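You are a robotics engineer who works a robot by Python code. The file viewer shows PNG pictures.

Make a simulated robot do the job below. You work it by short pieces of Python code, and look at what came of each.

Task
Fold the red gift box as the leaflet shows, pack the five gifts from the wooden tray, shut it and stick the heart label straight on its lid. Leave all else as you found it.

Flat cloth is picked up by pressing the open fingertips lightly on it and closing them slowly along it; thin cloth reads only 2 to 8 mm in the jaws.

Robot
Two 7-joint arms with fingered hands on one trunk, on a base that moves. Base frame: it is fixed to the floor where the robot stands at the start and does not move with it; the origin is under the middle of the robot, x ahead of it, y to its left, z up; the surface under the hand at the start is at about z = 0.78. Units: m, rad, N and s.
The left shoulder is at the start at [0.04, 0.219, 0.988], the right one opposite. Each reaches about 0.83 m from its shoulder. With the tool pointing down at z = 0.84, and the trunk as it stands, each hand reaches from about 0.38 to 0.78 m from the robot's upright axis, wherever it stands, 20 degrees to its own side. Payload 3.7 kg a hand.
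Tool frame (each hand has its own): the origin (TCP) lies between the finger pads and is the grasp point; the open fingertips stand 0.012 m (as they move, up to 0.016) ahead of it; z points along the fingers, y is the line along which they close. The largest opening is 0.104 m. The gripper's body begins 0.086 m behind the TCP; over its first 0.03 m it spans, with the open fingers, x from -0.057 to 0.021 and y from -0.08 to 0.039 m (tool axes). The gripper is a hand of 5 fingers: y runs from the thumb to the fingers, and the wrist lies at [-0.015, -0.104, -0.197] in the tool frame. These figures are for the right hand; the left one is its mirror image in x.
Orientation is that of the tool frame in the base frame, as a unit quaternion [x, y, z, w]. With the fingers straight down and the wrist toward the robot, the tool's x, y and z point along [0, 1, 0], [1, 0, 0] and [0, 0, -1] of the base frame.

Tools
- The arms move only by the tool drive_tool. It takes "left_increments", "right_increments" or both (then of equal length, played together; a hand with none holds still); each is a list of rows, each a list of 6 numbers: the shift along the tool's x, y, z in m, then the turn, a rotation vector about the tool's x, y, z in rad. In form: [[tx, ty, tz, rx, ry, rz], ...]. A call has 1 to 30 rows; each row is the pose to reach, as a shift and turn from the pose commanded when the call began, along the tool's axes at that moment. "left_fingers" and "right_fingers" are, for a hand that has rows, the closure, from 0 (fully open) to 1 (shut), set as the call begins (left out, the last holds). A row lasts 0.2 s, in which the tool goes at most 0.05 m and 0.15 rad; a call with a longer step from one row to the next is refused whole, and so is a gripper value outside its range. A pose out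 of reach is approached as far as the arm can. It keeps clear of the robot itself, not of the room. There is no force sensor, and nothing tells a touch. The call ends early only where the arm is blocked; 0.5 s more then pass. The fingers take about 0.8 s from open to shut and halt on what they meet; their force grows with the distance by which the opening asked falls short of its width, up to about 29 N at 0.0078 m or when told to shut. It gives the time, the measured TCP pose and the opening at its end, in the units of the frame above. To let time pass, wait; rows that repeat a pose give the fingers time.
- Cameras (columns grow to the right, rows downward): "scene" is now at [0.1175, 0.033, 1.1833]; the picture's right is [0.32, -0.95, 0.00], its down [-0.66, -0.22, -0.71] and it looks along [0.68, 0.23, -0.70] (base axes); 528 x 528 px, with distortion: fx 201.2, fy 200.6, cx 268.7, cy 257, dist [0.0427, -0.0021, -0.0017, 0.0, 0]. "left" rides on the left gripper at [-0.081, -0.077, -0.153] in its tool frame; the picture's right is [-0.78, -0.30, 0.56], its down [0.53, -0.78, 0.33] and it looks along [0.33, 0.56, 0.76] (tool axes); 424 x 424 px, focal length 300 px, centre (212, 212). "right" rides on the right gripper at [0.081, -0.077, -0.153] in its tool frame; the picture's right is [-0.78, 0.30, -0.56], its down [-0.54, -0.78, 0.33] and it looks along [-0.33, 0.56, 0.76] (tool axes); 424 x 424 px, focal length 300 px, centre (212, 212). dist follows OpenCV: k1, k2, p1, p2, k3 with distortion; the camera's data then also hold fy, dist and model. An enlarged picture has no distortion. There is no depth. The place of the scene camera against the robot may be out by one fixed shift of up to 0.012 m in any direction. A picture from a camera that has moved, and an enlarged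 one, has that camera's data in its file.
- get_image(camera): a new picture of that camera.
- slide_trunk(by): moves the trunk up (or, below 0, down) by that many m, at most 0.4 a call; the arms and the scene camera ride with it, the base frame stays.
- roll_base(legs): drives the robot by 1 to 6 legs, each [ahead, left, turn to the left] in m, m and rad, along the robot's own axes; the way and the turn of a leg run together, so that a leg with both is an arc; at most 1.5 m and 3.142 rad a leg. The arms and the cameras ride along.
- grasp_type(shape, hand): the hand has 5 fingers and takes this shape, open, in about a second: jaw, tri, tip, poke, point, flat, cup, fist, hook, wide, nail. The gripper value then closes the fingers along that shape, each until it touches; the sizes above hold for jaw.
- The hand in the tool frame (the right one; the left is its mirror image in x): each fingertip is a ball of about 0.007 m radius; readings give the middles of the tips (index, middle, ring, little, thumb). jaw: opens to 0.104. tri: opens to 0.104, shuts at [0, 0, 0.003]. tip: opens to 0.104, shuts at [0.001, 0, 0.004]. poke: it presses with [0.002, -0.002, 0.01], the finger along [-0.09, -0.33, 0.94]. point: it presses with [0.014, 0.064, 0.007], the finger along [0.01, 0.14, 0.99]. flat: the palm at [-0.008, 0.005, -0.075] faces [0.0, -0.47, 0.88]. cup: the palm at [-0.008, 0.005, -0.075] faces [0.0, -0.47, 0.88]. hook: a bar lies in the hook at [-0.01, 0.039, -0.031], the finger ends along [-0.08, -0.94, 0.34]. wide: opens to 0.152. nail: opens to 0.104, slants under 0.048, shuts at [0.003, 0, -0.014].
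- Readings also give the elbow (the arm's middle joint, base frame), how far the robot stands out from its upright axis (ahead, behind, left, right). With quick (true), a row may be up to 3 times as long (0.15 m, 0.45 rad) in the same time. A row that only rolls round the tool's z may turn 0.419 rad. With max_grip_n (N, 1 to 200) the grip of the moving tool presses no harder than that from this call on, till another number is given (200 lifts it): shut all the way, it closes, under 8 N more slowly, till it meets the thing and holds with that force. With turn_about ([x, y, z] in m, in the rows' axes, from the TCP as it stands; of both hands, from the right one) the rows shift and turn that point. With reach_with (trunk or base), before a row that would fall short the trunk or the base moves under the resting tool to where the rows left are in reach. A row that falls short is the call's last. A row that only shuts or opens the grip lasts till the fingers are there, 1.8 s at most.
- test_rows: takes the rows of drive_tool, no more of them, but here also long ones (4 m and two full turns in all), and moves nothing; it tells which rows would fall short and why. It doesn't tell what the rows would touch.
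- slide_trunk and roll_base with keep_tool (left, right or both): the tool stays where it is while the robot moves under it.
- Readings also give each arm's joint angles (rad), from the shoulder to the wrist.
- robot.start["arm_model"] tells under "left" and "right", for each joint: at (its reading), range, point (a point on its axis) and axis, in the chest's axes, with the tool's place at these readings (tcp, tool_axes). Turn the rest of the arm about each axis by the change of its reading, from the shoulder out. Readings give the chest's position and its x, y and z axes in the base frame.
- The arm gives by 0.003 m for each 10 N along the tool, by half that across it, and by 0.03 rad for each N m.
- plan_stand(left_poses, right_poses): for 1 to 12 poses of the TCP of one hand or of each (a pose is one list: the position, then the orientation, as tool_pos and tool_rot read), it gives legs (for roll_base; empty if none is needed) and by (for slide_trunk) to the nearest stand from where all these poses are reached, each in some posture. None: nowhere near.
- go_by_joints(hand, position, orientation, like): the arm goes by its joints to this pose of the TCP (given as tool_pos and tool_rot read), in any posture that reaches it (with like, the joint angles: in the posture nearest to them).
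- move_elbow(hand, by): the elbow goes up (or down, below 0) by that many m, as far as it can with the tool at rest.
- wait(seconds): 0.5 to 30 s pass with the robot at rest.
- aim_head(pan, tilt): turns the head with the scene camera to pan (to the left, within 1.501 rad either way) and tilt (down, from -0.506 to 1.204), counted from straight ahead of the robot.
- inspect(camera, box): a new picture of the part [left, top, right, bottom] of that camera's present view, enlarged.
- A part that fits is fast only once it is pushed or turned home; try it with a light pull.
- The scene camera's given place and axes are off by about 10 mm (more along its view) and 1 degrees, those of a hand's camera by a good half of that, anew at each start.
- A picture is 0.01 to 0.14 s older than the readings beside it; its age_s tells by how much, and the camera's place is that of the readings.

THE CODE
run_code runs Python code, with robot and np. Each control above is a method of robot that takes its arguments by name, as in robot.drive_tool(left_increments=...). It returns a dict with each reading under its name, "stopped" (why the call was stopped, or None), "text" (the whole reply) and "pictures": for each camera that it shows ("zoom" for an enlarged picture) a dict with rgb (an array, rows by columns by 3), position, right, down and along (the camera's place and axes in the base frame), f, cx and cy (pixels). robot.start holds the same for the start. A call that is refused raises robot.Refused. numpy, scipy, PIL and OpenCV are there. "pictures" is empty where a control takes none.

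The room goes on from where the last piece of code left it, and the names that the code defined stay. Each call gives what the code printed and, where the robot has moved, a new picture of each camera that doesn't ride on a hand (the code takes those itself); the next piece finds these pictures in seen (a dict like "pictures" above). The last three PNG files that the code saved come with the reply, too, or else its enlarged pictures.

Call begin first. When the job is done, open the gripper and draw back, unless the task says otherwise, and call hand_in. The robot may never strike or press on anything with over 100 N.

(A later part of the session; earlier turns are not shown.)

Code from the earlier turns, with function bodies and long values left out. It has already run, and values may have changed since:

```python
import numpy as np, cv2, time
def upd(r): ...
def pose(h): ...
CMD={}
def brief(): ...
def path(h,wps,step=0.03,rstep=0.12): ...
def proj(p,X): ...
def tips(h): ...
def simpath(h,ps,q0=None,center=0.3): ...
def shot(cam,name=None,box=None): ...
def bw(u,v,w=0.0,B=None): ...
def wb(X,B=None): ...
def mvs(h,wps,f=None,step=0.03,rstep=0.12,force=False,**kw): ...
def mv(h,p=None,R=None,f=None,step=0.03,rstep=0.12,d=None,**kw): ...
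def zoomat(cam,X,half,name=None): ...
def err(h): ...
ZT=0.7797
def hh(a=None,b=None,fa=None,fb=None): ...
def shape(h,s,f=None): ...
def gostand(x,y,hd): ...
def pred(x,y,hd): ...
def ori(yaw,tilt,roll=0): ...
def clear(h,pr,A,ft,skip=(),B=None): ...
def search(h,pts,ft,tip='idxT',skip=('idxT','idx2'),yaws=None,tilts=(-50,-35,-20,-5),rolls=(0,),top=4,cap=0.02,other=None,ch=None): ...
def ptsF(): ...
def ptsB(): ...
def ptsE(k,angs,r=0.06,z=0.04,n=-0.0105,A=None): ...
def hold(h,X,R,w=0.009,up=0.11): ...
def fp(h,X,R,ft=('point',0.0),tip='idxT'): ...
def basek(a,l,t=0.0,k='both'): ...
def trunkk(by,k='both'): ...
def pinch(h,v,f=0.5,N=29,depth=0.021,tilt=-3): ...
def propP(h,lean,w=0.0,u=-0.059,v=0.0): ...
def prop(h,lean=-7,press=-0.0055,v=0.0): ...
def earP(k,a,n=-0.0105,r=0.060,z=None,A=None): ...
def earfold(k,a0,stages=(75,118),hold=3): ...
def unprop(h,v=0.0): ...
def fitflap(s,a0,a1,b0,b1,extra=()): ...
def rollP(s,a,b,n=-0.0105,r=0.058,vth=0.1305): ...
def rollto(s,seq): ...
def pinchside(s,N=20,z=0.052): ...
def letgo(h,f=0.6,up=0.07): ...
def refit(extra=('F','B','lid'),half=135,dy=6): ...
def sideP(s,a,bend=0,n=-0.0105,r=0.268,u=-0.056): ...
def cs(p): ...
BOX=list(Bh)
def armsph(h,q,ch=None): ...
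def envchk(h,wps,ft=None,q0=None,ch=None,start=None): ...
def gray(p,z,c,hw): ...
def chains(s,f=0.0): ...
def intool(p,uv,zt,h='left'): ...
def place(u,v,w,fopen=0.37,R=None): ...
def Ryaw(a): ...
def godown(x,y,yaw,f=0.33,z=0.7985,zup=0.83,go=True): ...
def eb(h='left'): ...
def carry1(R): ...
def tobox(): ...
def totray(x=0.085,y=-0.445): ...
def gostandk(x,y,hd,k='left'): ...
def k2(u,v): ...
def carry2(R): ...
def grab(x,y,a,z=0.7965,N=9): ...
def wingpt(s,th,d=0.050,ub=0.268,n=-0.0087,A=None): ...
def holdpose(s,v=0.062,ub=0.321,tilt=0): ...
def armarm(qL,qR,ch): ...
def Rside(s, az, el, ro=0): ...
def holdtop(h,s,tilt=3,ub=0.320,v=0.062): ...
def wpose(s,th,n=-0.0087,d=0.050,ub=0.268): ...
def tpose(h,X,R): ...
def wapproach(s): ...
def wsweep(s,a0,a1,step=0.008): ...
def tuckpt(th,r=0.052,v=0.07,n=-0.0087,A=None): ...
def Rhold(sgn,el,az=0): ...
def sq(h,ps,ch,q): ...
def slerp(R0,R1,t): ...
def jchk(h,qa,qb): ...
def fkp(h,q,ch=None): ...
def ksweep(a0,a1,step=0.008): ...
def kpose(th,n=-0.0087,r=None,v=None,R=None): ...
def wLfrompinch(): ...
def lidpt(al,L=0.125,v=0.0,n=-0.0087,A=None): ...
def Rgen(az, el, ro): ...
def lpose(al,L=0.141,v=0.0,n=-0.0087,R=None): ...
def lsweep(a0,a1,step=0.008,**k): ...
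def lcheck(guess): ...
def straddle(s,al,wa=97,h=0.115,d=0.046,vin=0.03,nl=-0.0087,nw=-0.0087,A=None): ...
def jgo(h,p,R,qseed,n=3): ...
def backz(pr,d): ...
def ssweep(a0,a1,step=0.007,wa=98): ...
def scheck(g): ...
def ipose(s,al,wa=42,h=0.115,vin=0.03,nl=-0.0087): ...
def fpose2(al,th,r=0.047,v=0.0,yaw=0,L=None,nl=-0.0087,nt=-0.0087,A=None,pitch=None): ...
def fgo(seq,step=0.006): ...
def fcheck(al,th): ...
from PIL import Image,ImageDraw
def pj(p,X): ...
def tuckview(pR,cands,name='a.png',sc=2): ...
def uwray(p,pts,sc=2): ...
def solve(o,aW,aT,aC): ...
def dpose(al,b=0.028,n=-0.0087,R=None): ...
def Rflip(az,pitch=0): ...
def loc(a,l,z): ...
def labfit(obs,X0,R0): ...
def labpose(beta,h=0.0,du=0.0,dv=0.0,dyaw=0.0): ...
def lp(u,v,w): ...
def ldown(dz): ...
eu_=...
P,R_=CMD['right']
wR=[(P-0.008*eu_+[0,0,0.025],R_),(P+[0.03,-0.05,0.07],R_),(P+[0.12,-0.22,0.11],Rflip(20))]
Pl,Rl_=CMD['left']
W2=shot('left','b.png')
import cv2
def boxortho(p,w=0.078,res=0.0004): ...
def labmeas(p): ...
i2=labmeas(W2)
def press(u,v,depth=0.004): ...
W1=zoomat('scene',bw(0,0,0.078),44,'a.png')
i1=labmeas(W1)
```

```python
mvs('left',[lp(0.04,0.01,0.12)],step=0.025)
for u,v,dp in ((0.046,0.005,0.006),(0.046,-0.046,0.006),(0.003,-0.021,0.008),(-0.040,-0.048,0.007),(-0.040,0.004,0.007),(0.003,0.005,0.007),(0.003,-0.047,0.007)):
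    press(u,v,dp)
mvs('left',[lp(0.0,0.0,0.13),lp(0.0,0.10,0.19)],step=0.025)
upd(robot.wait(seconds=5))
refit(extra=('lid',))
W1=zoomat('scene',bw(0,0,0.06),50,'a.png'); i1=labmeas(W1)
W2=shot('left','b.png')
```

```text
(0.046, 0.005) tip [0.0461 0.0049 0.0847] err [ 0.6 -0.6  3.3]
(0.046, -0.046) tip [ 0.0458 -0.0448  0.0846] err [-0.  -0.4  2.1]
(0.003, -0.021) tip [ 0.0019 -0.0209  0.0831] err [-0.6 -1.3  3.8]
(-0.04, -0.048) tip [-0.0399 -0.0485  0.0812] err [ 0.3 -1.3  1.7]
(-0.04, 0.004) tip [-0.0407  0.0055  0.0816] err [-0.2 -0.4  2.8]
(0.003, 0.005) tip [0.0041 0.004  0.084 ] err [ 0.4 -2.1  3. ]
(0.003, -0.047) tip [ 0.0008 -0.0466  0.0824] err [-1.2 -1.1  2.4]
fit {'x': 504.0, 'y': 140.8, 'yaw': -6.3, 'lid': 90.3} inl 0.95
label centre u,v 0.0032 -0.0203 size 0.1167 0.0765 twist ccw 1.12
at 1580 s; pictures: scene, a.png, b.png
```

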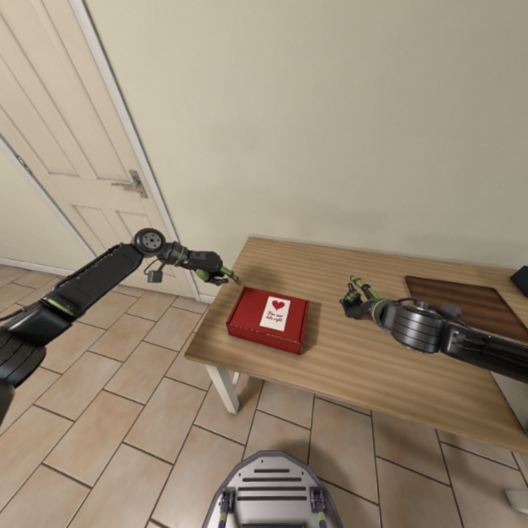

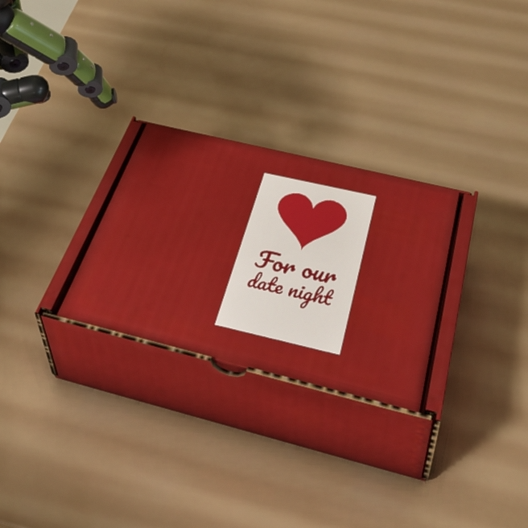

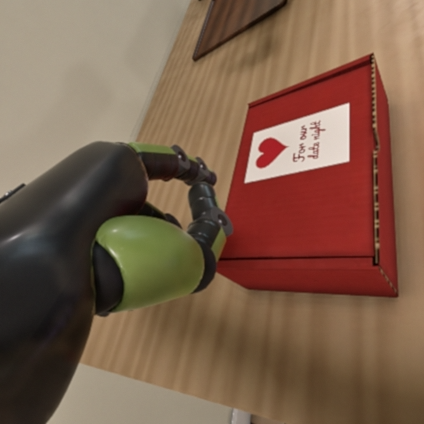

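```python
u,v=-0.040,-0.021; top=0.0745
mvs('left',[lp(-0.02,0.0,0.125),lp(u,v,top+0.02)],step=0.025)
mvs('left',[lp(u,v,top+0.0075),lp(u,v,top+0.0045)],step=0.004)
t0=wb(np.array(tips('left'))[0]); e0=(pose('left')[0]-CMD['left'][0])*1000
mvs('left',[lp(u,v+0.007,top+0.0045)],step=0.002)
t1=wb(np.array(tips('left'))[0]); print(t0.round(4),t1.round(4),e0.round(1),((pose('left')[0]-CMD['left'][0])*1000).round(1))
mvs('left',[lp(u,v+0.007,top+0.025),lp(0.0,0.10,0.19)],step=0.015)
refit(extra=('lid',))
W1=zoomat('scene',bw(0,0,0.06),50,'a.png'); i1=labmeas(W1)
```

```text
[-0.039  -0.0212  0.0826] [-0.0395 -0.0172  0.0817] [ 1.3 -2.4  0.9] [-0.2 -2.8  0. ]
fit {'x': 503.1, 'y': 141.1, 'yaw': -6.2, 'lid': 90.7} inl 0.92
label centre u,v 0.0041 -0.0204 size 0.1167 0.0764 twist ccw 1.02
at 1587 s; pictures: scene, a.png
```

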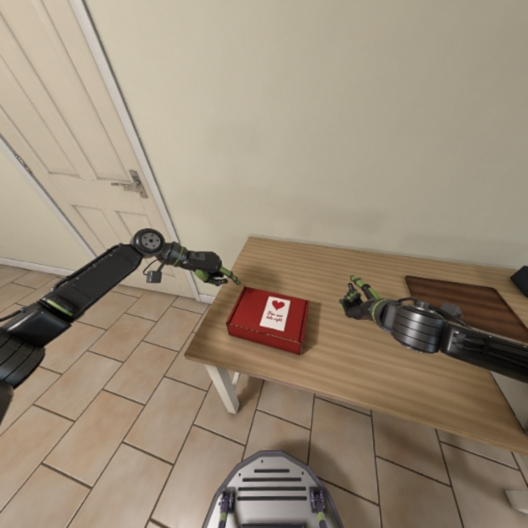

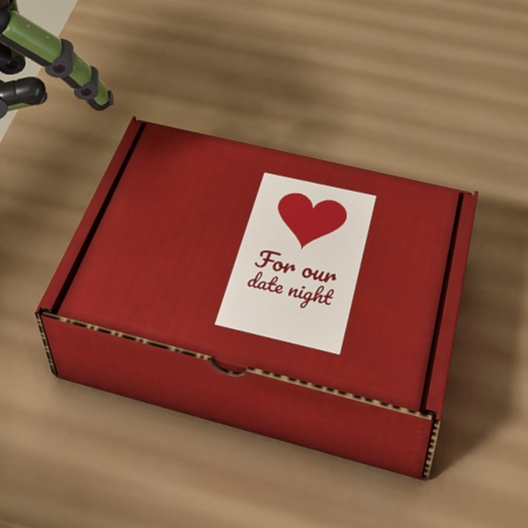

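```python
mv('left',d=[0,0.04,0.04])
gostand(-0.38,0.0,0)
shape('left','jaw',0.0); shape('right','jaw',0.0)
upd(robot.wait(seconds=10))
robot.aim_head(pan=-0.25,tilt=0.5)
brief()
p=shot('scene',None,box=[130,150,430,450]) if False else zoomat('scene',np.array([0.6,-0.6,0.85]),75)
im=Image.fromarray(p['rgb']).resize((1056,1056),Image.LANCZOS); d=ImageDraw.Draw(im)
ref=[(0.487,-0.506,1.042),(0.450,-0.921,1.047),(0.332,-0.497,0.783),(0.296,-0.912,0.783),(0.825,-0.402,0.795),(0.556,-0.384,0.795)]
for X in ref:
    q=pj(p,np.array(X))*2+0.5; d.ellipse([q[0]-4,q[1]-4,q[0]+4,q[1]+4],outline='cyan',width=2)
im.save('b.png')
z=zoomat('scene',bw(0,0,0.05),36,'a.png')
```

```text
base None [-0.3799, -0.0001, -0.004]
t=1605.2 
 left: p=[0.1725 0.199  1.0003] z=[ 0.04 -0.17 -0.98] y=[ 0.22 -0.96  0.17] err=[ 0.2  0.2 -0.3]mm 0.0deg w=0.0959 el=[-0.1198, 0.4317, 1.129]
 right: p=[ 0.1298 -0.2354  1.0045] z=[ 0.99  0.17 -0.  ] y=[-0. -0. -1.] err=[ 0.2 -2.1  0.5]mm 0.2deg w=0.0989 el=[-0.2205, -0.5025, 1.1403]
at 1607 s; pictures: scene, b.png, a.png
```

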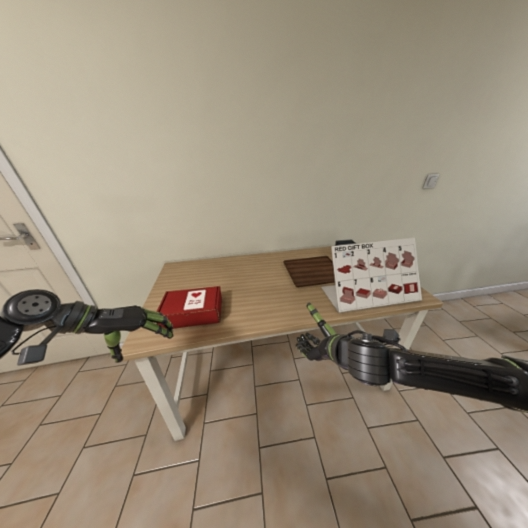

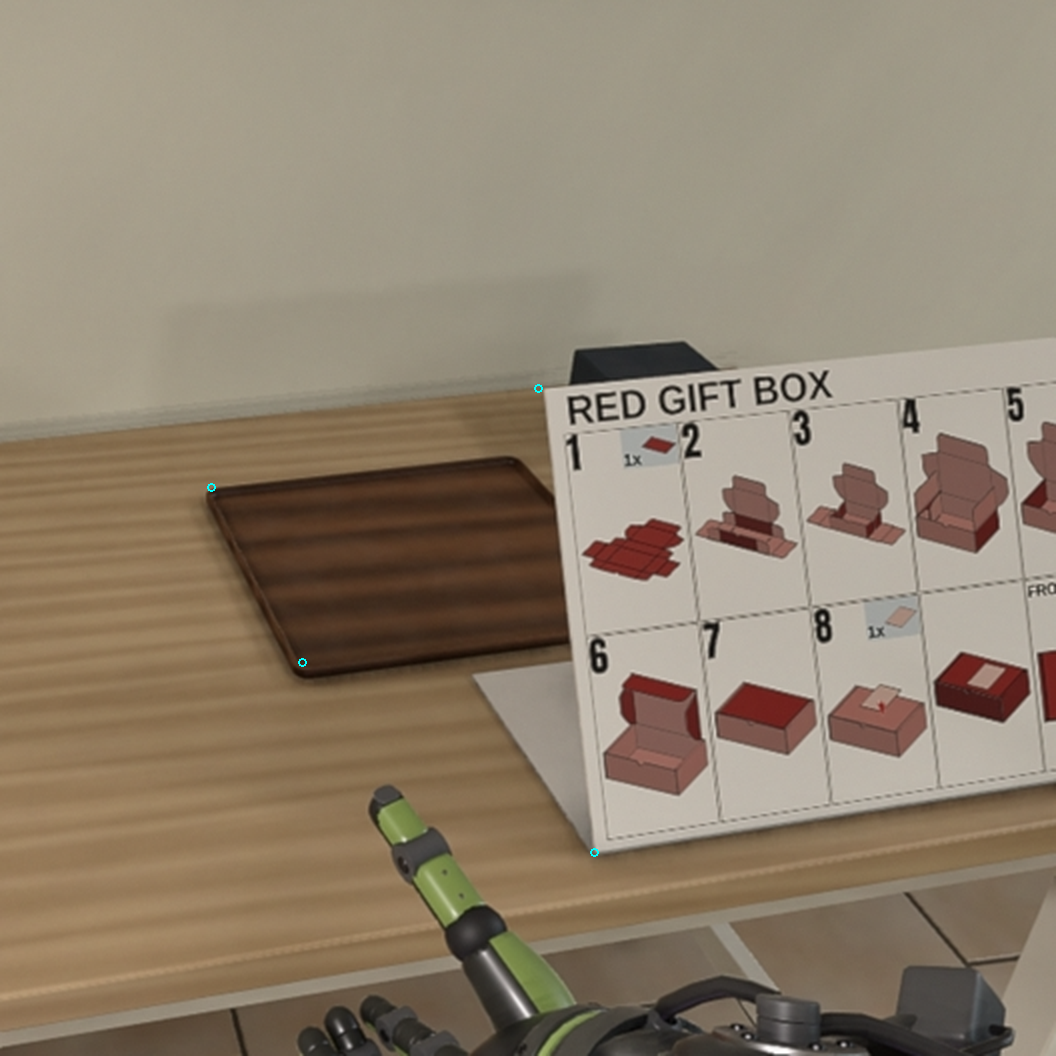

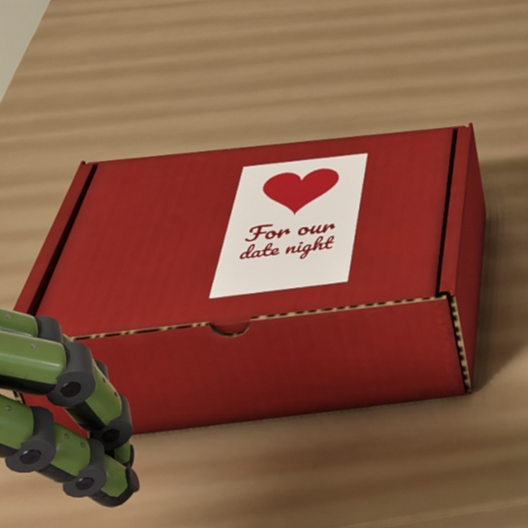

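Request:
hand_in()

```text
Handed in.
```

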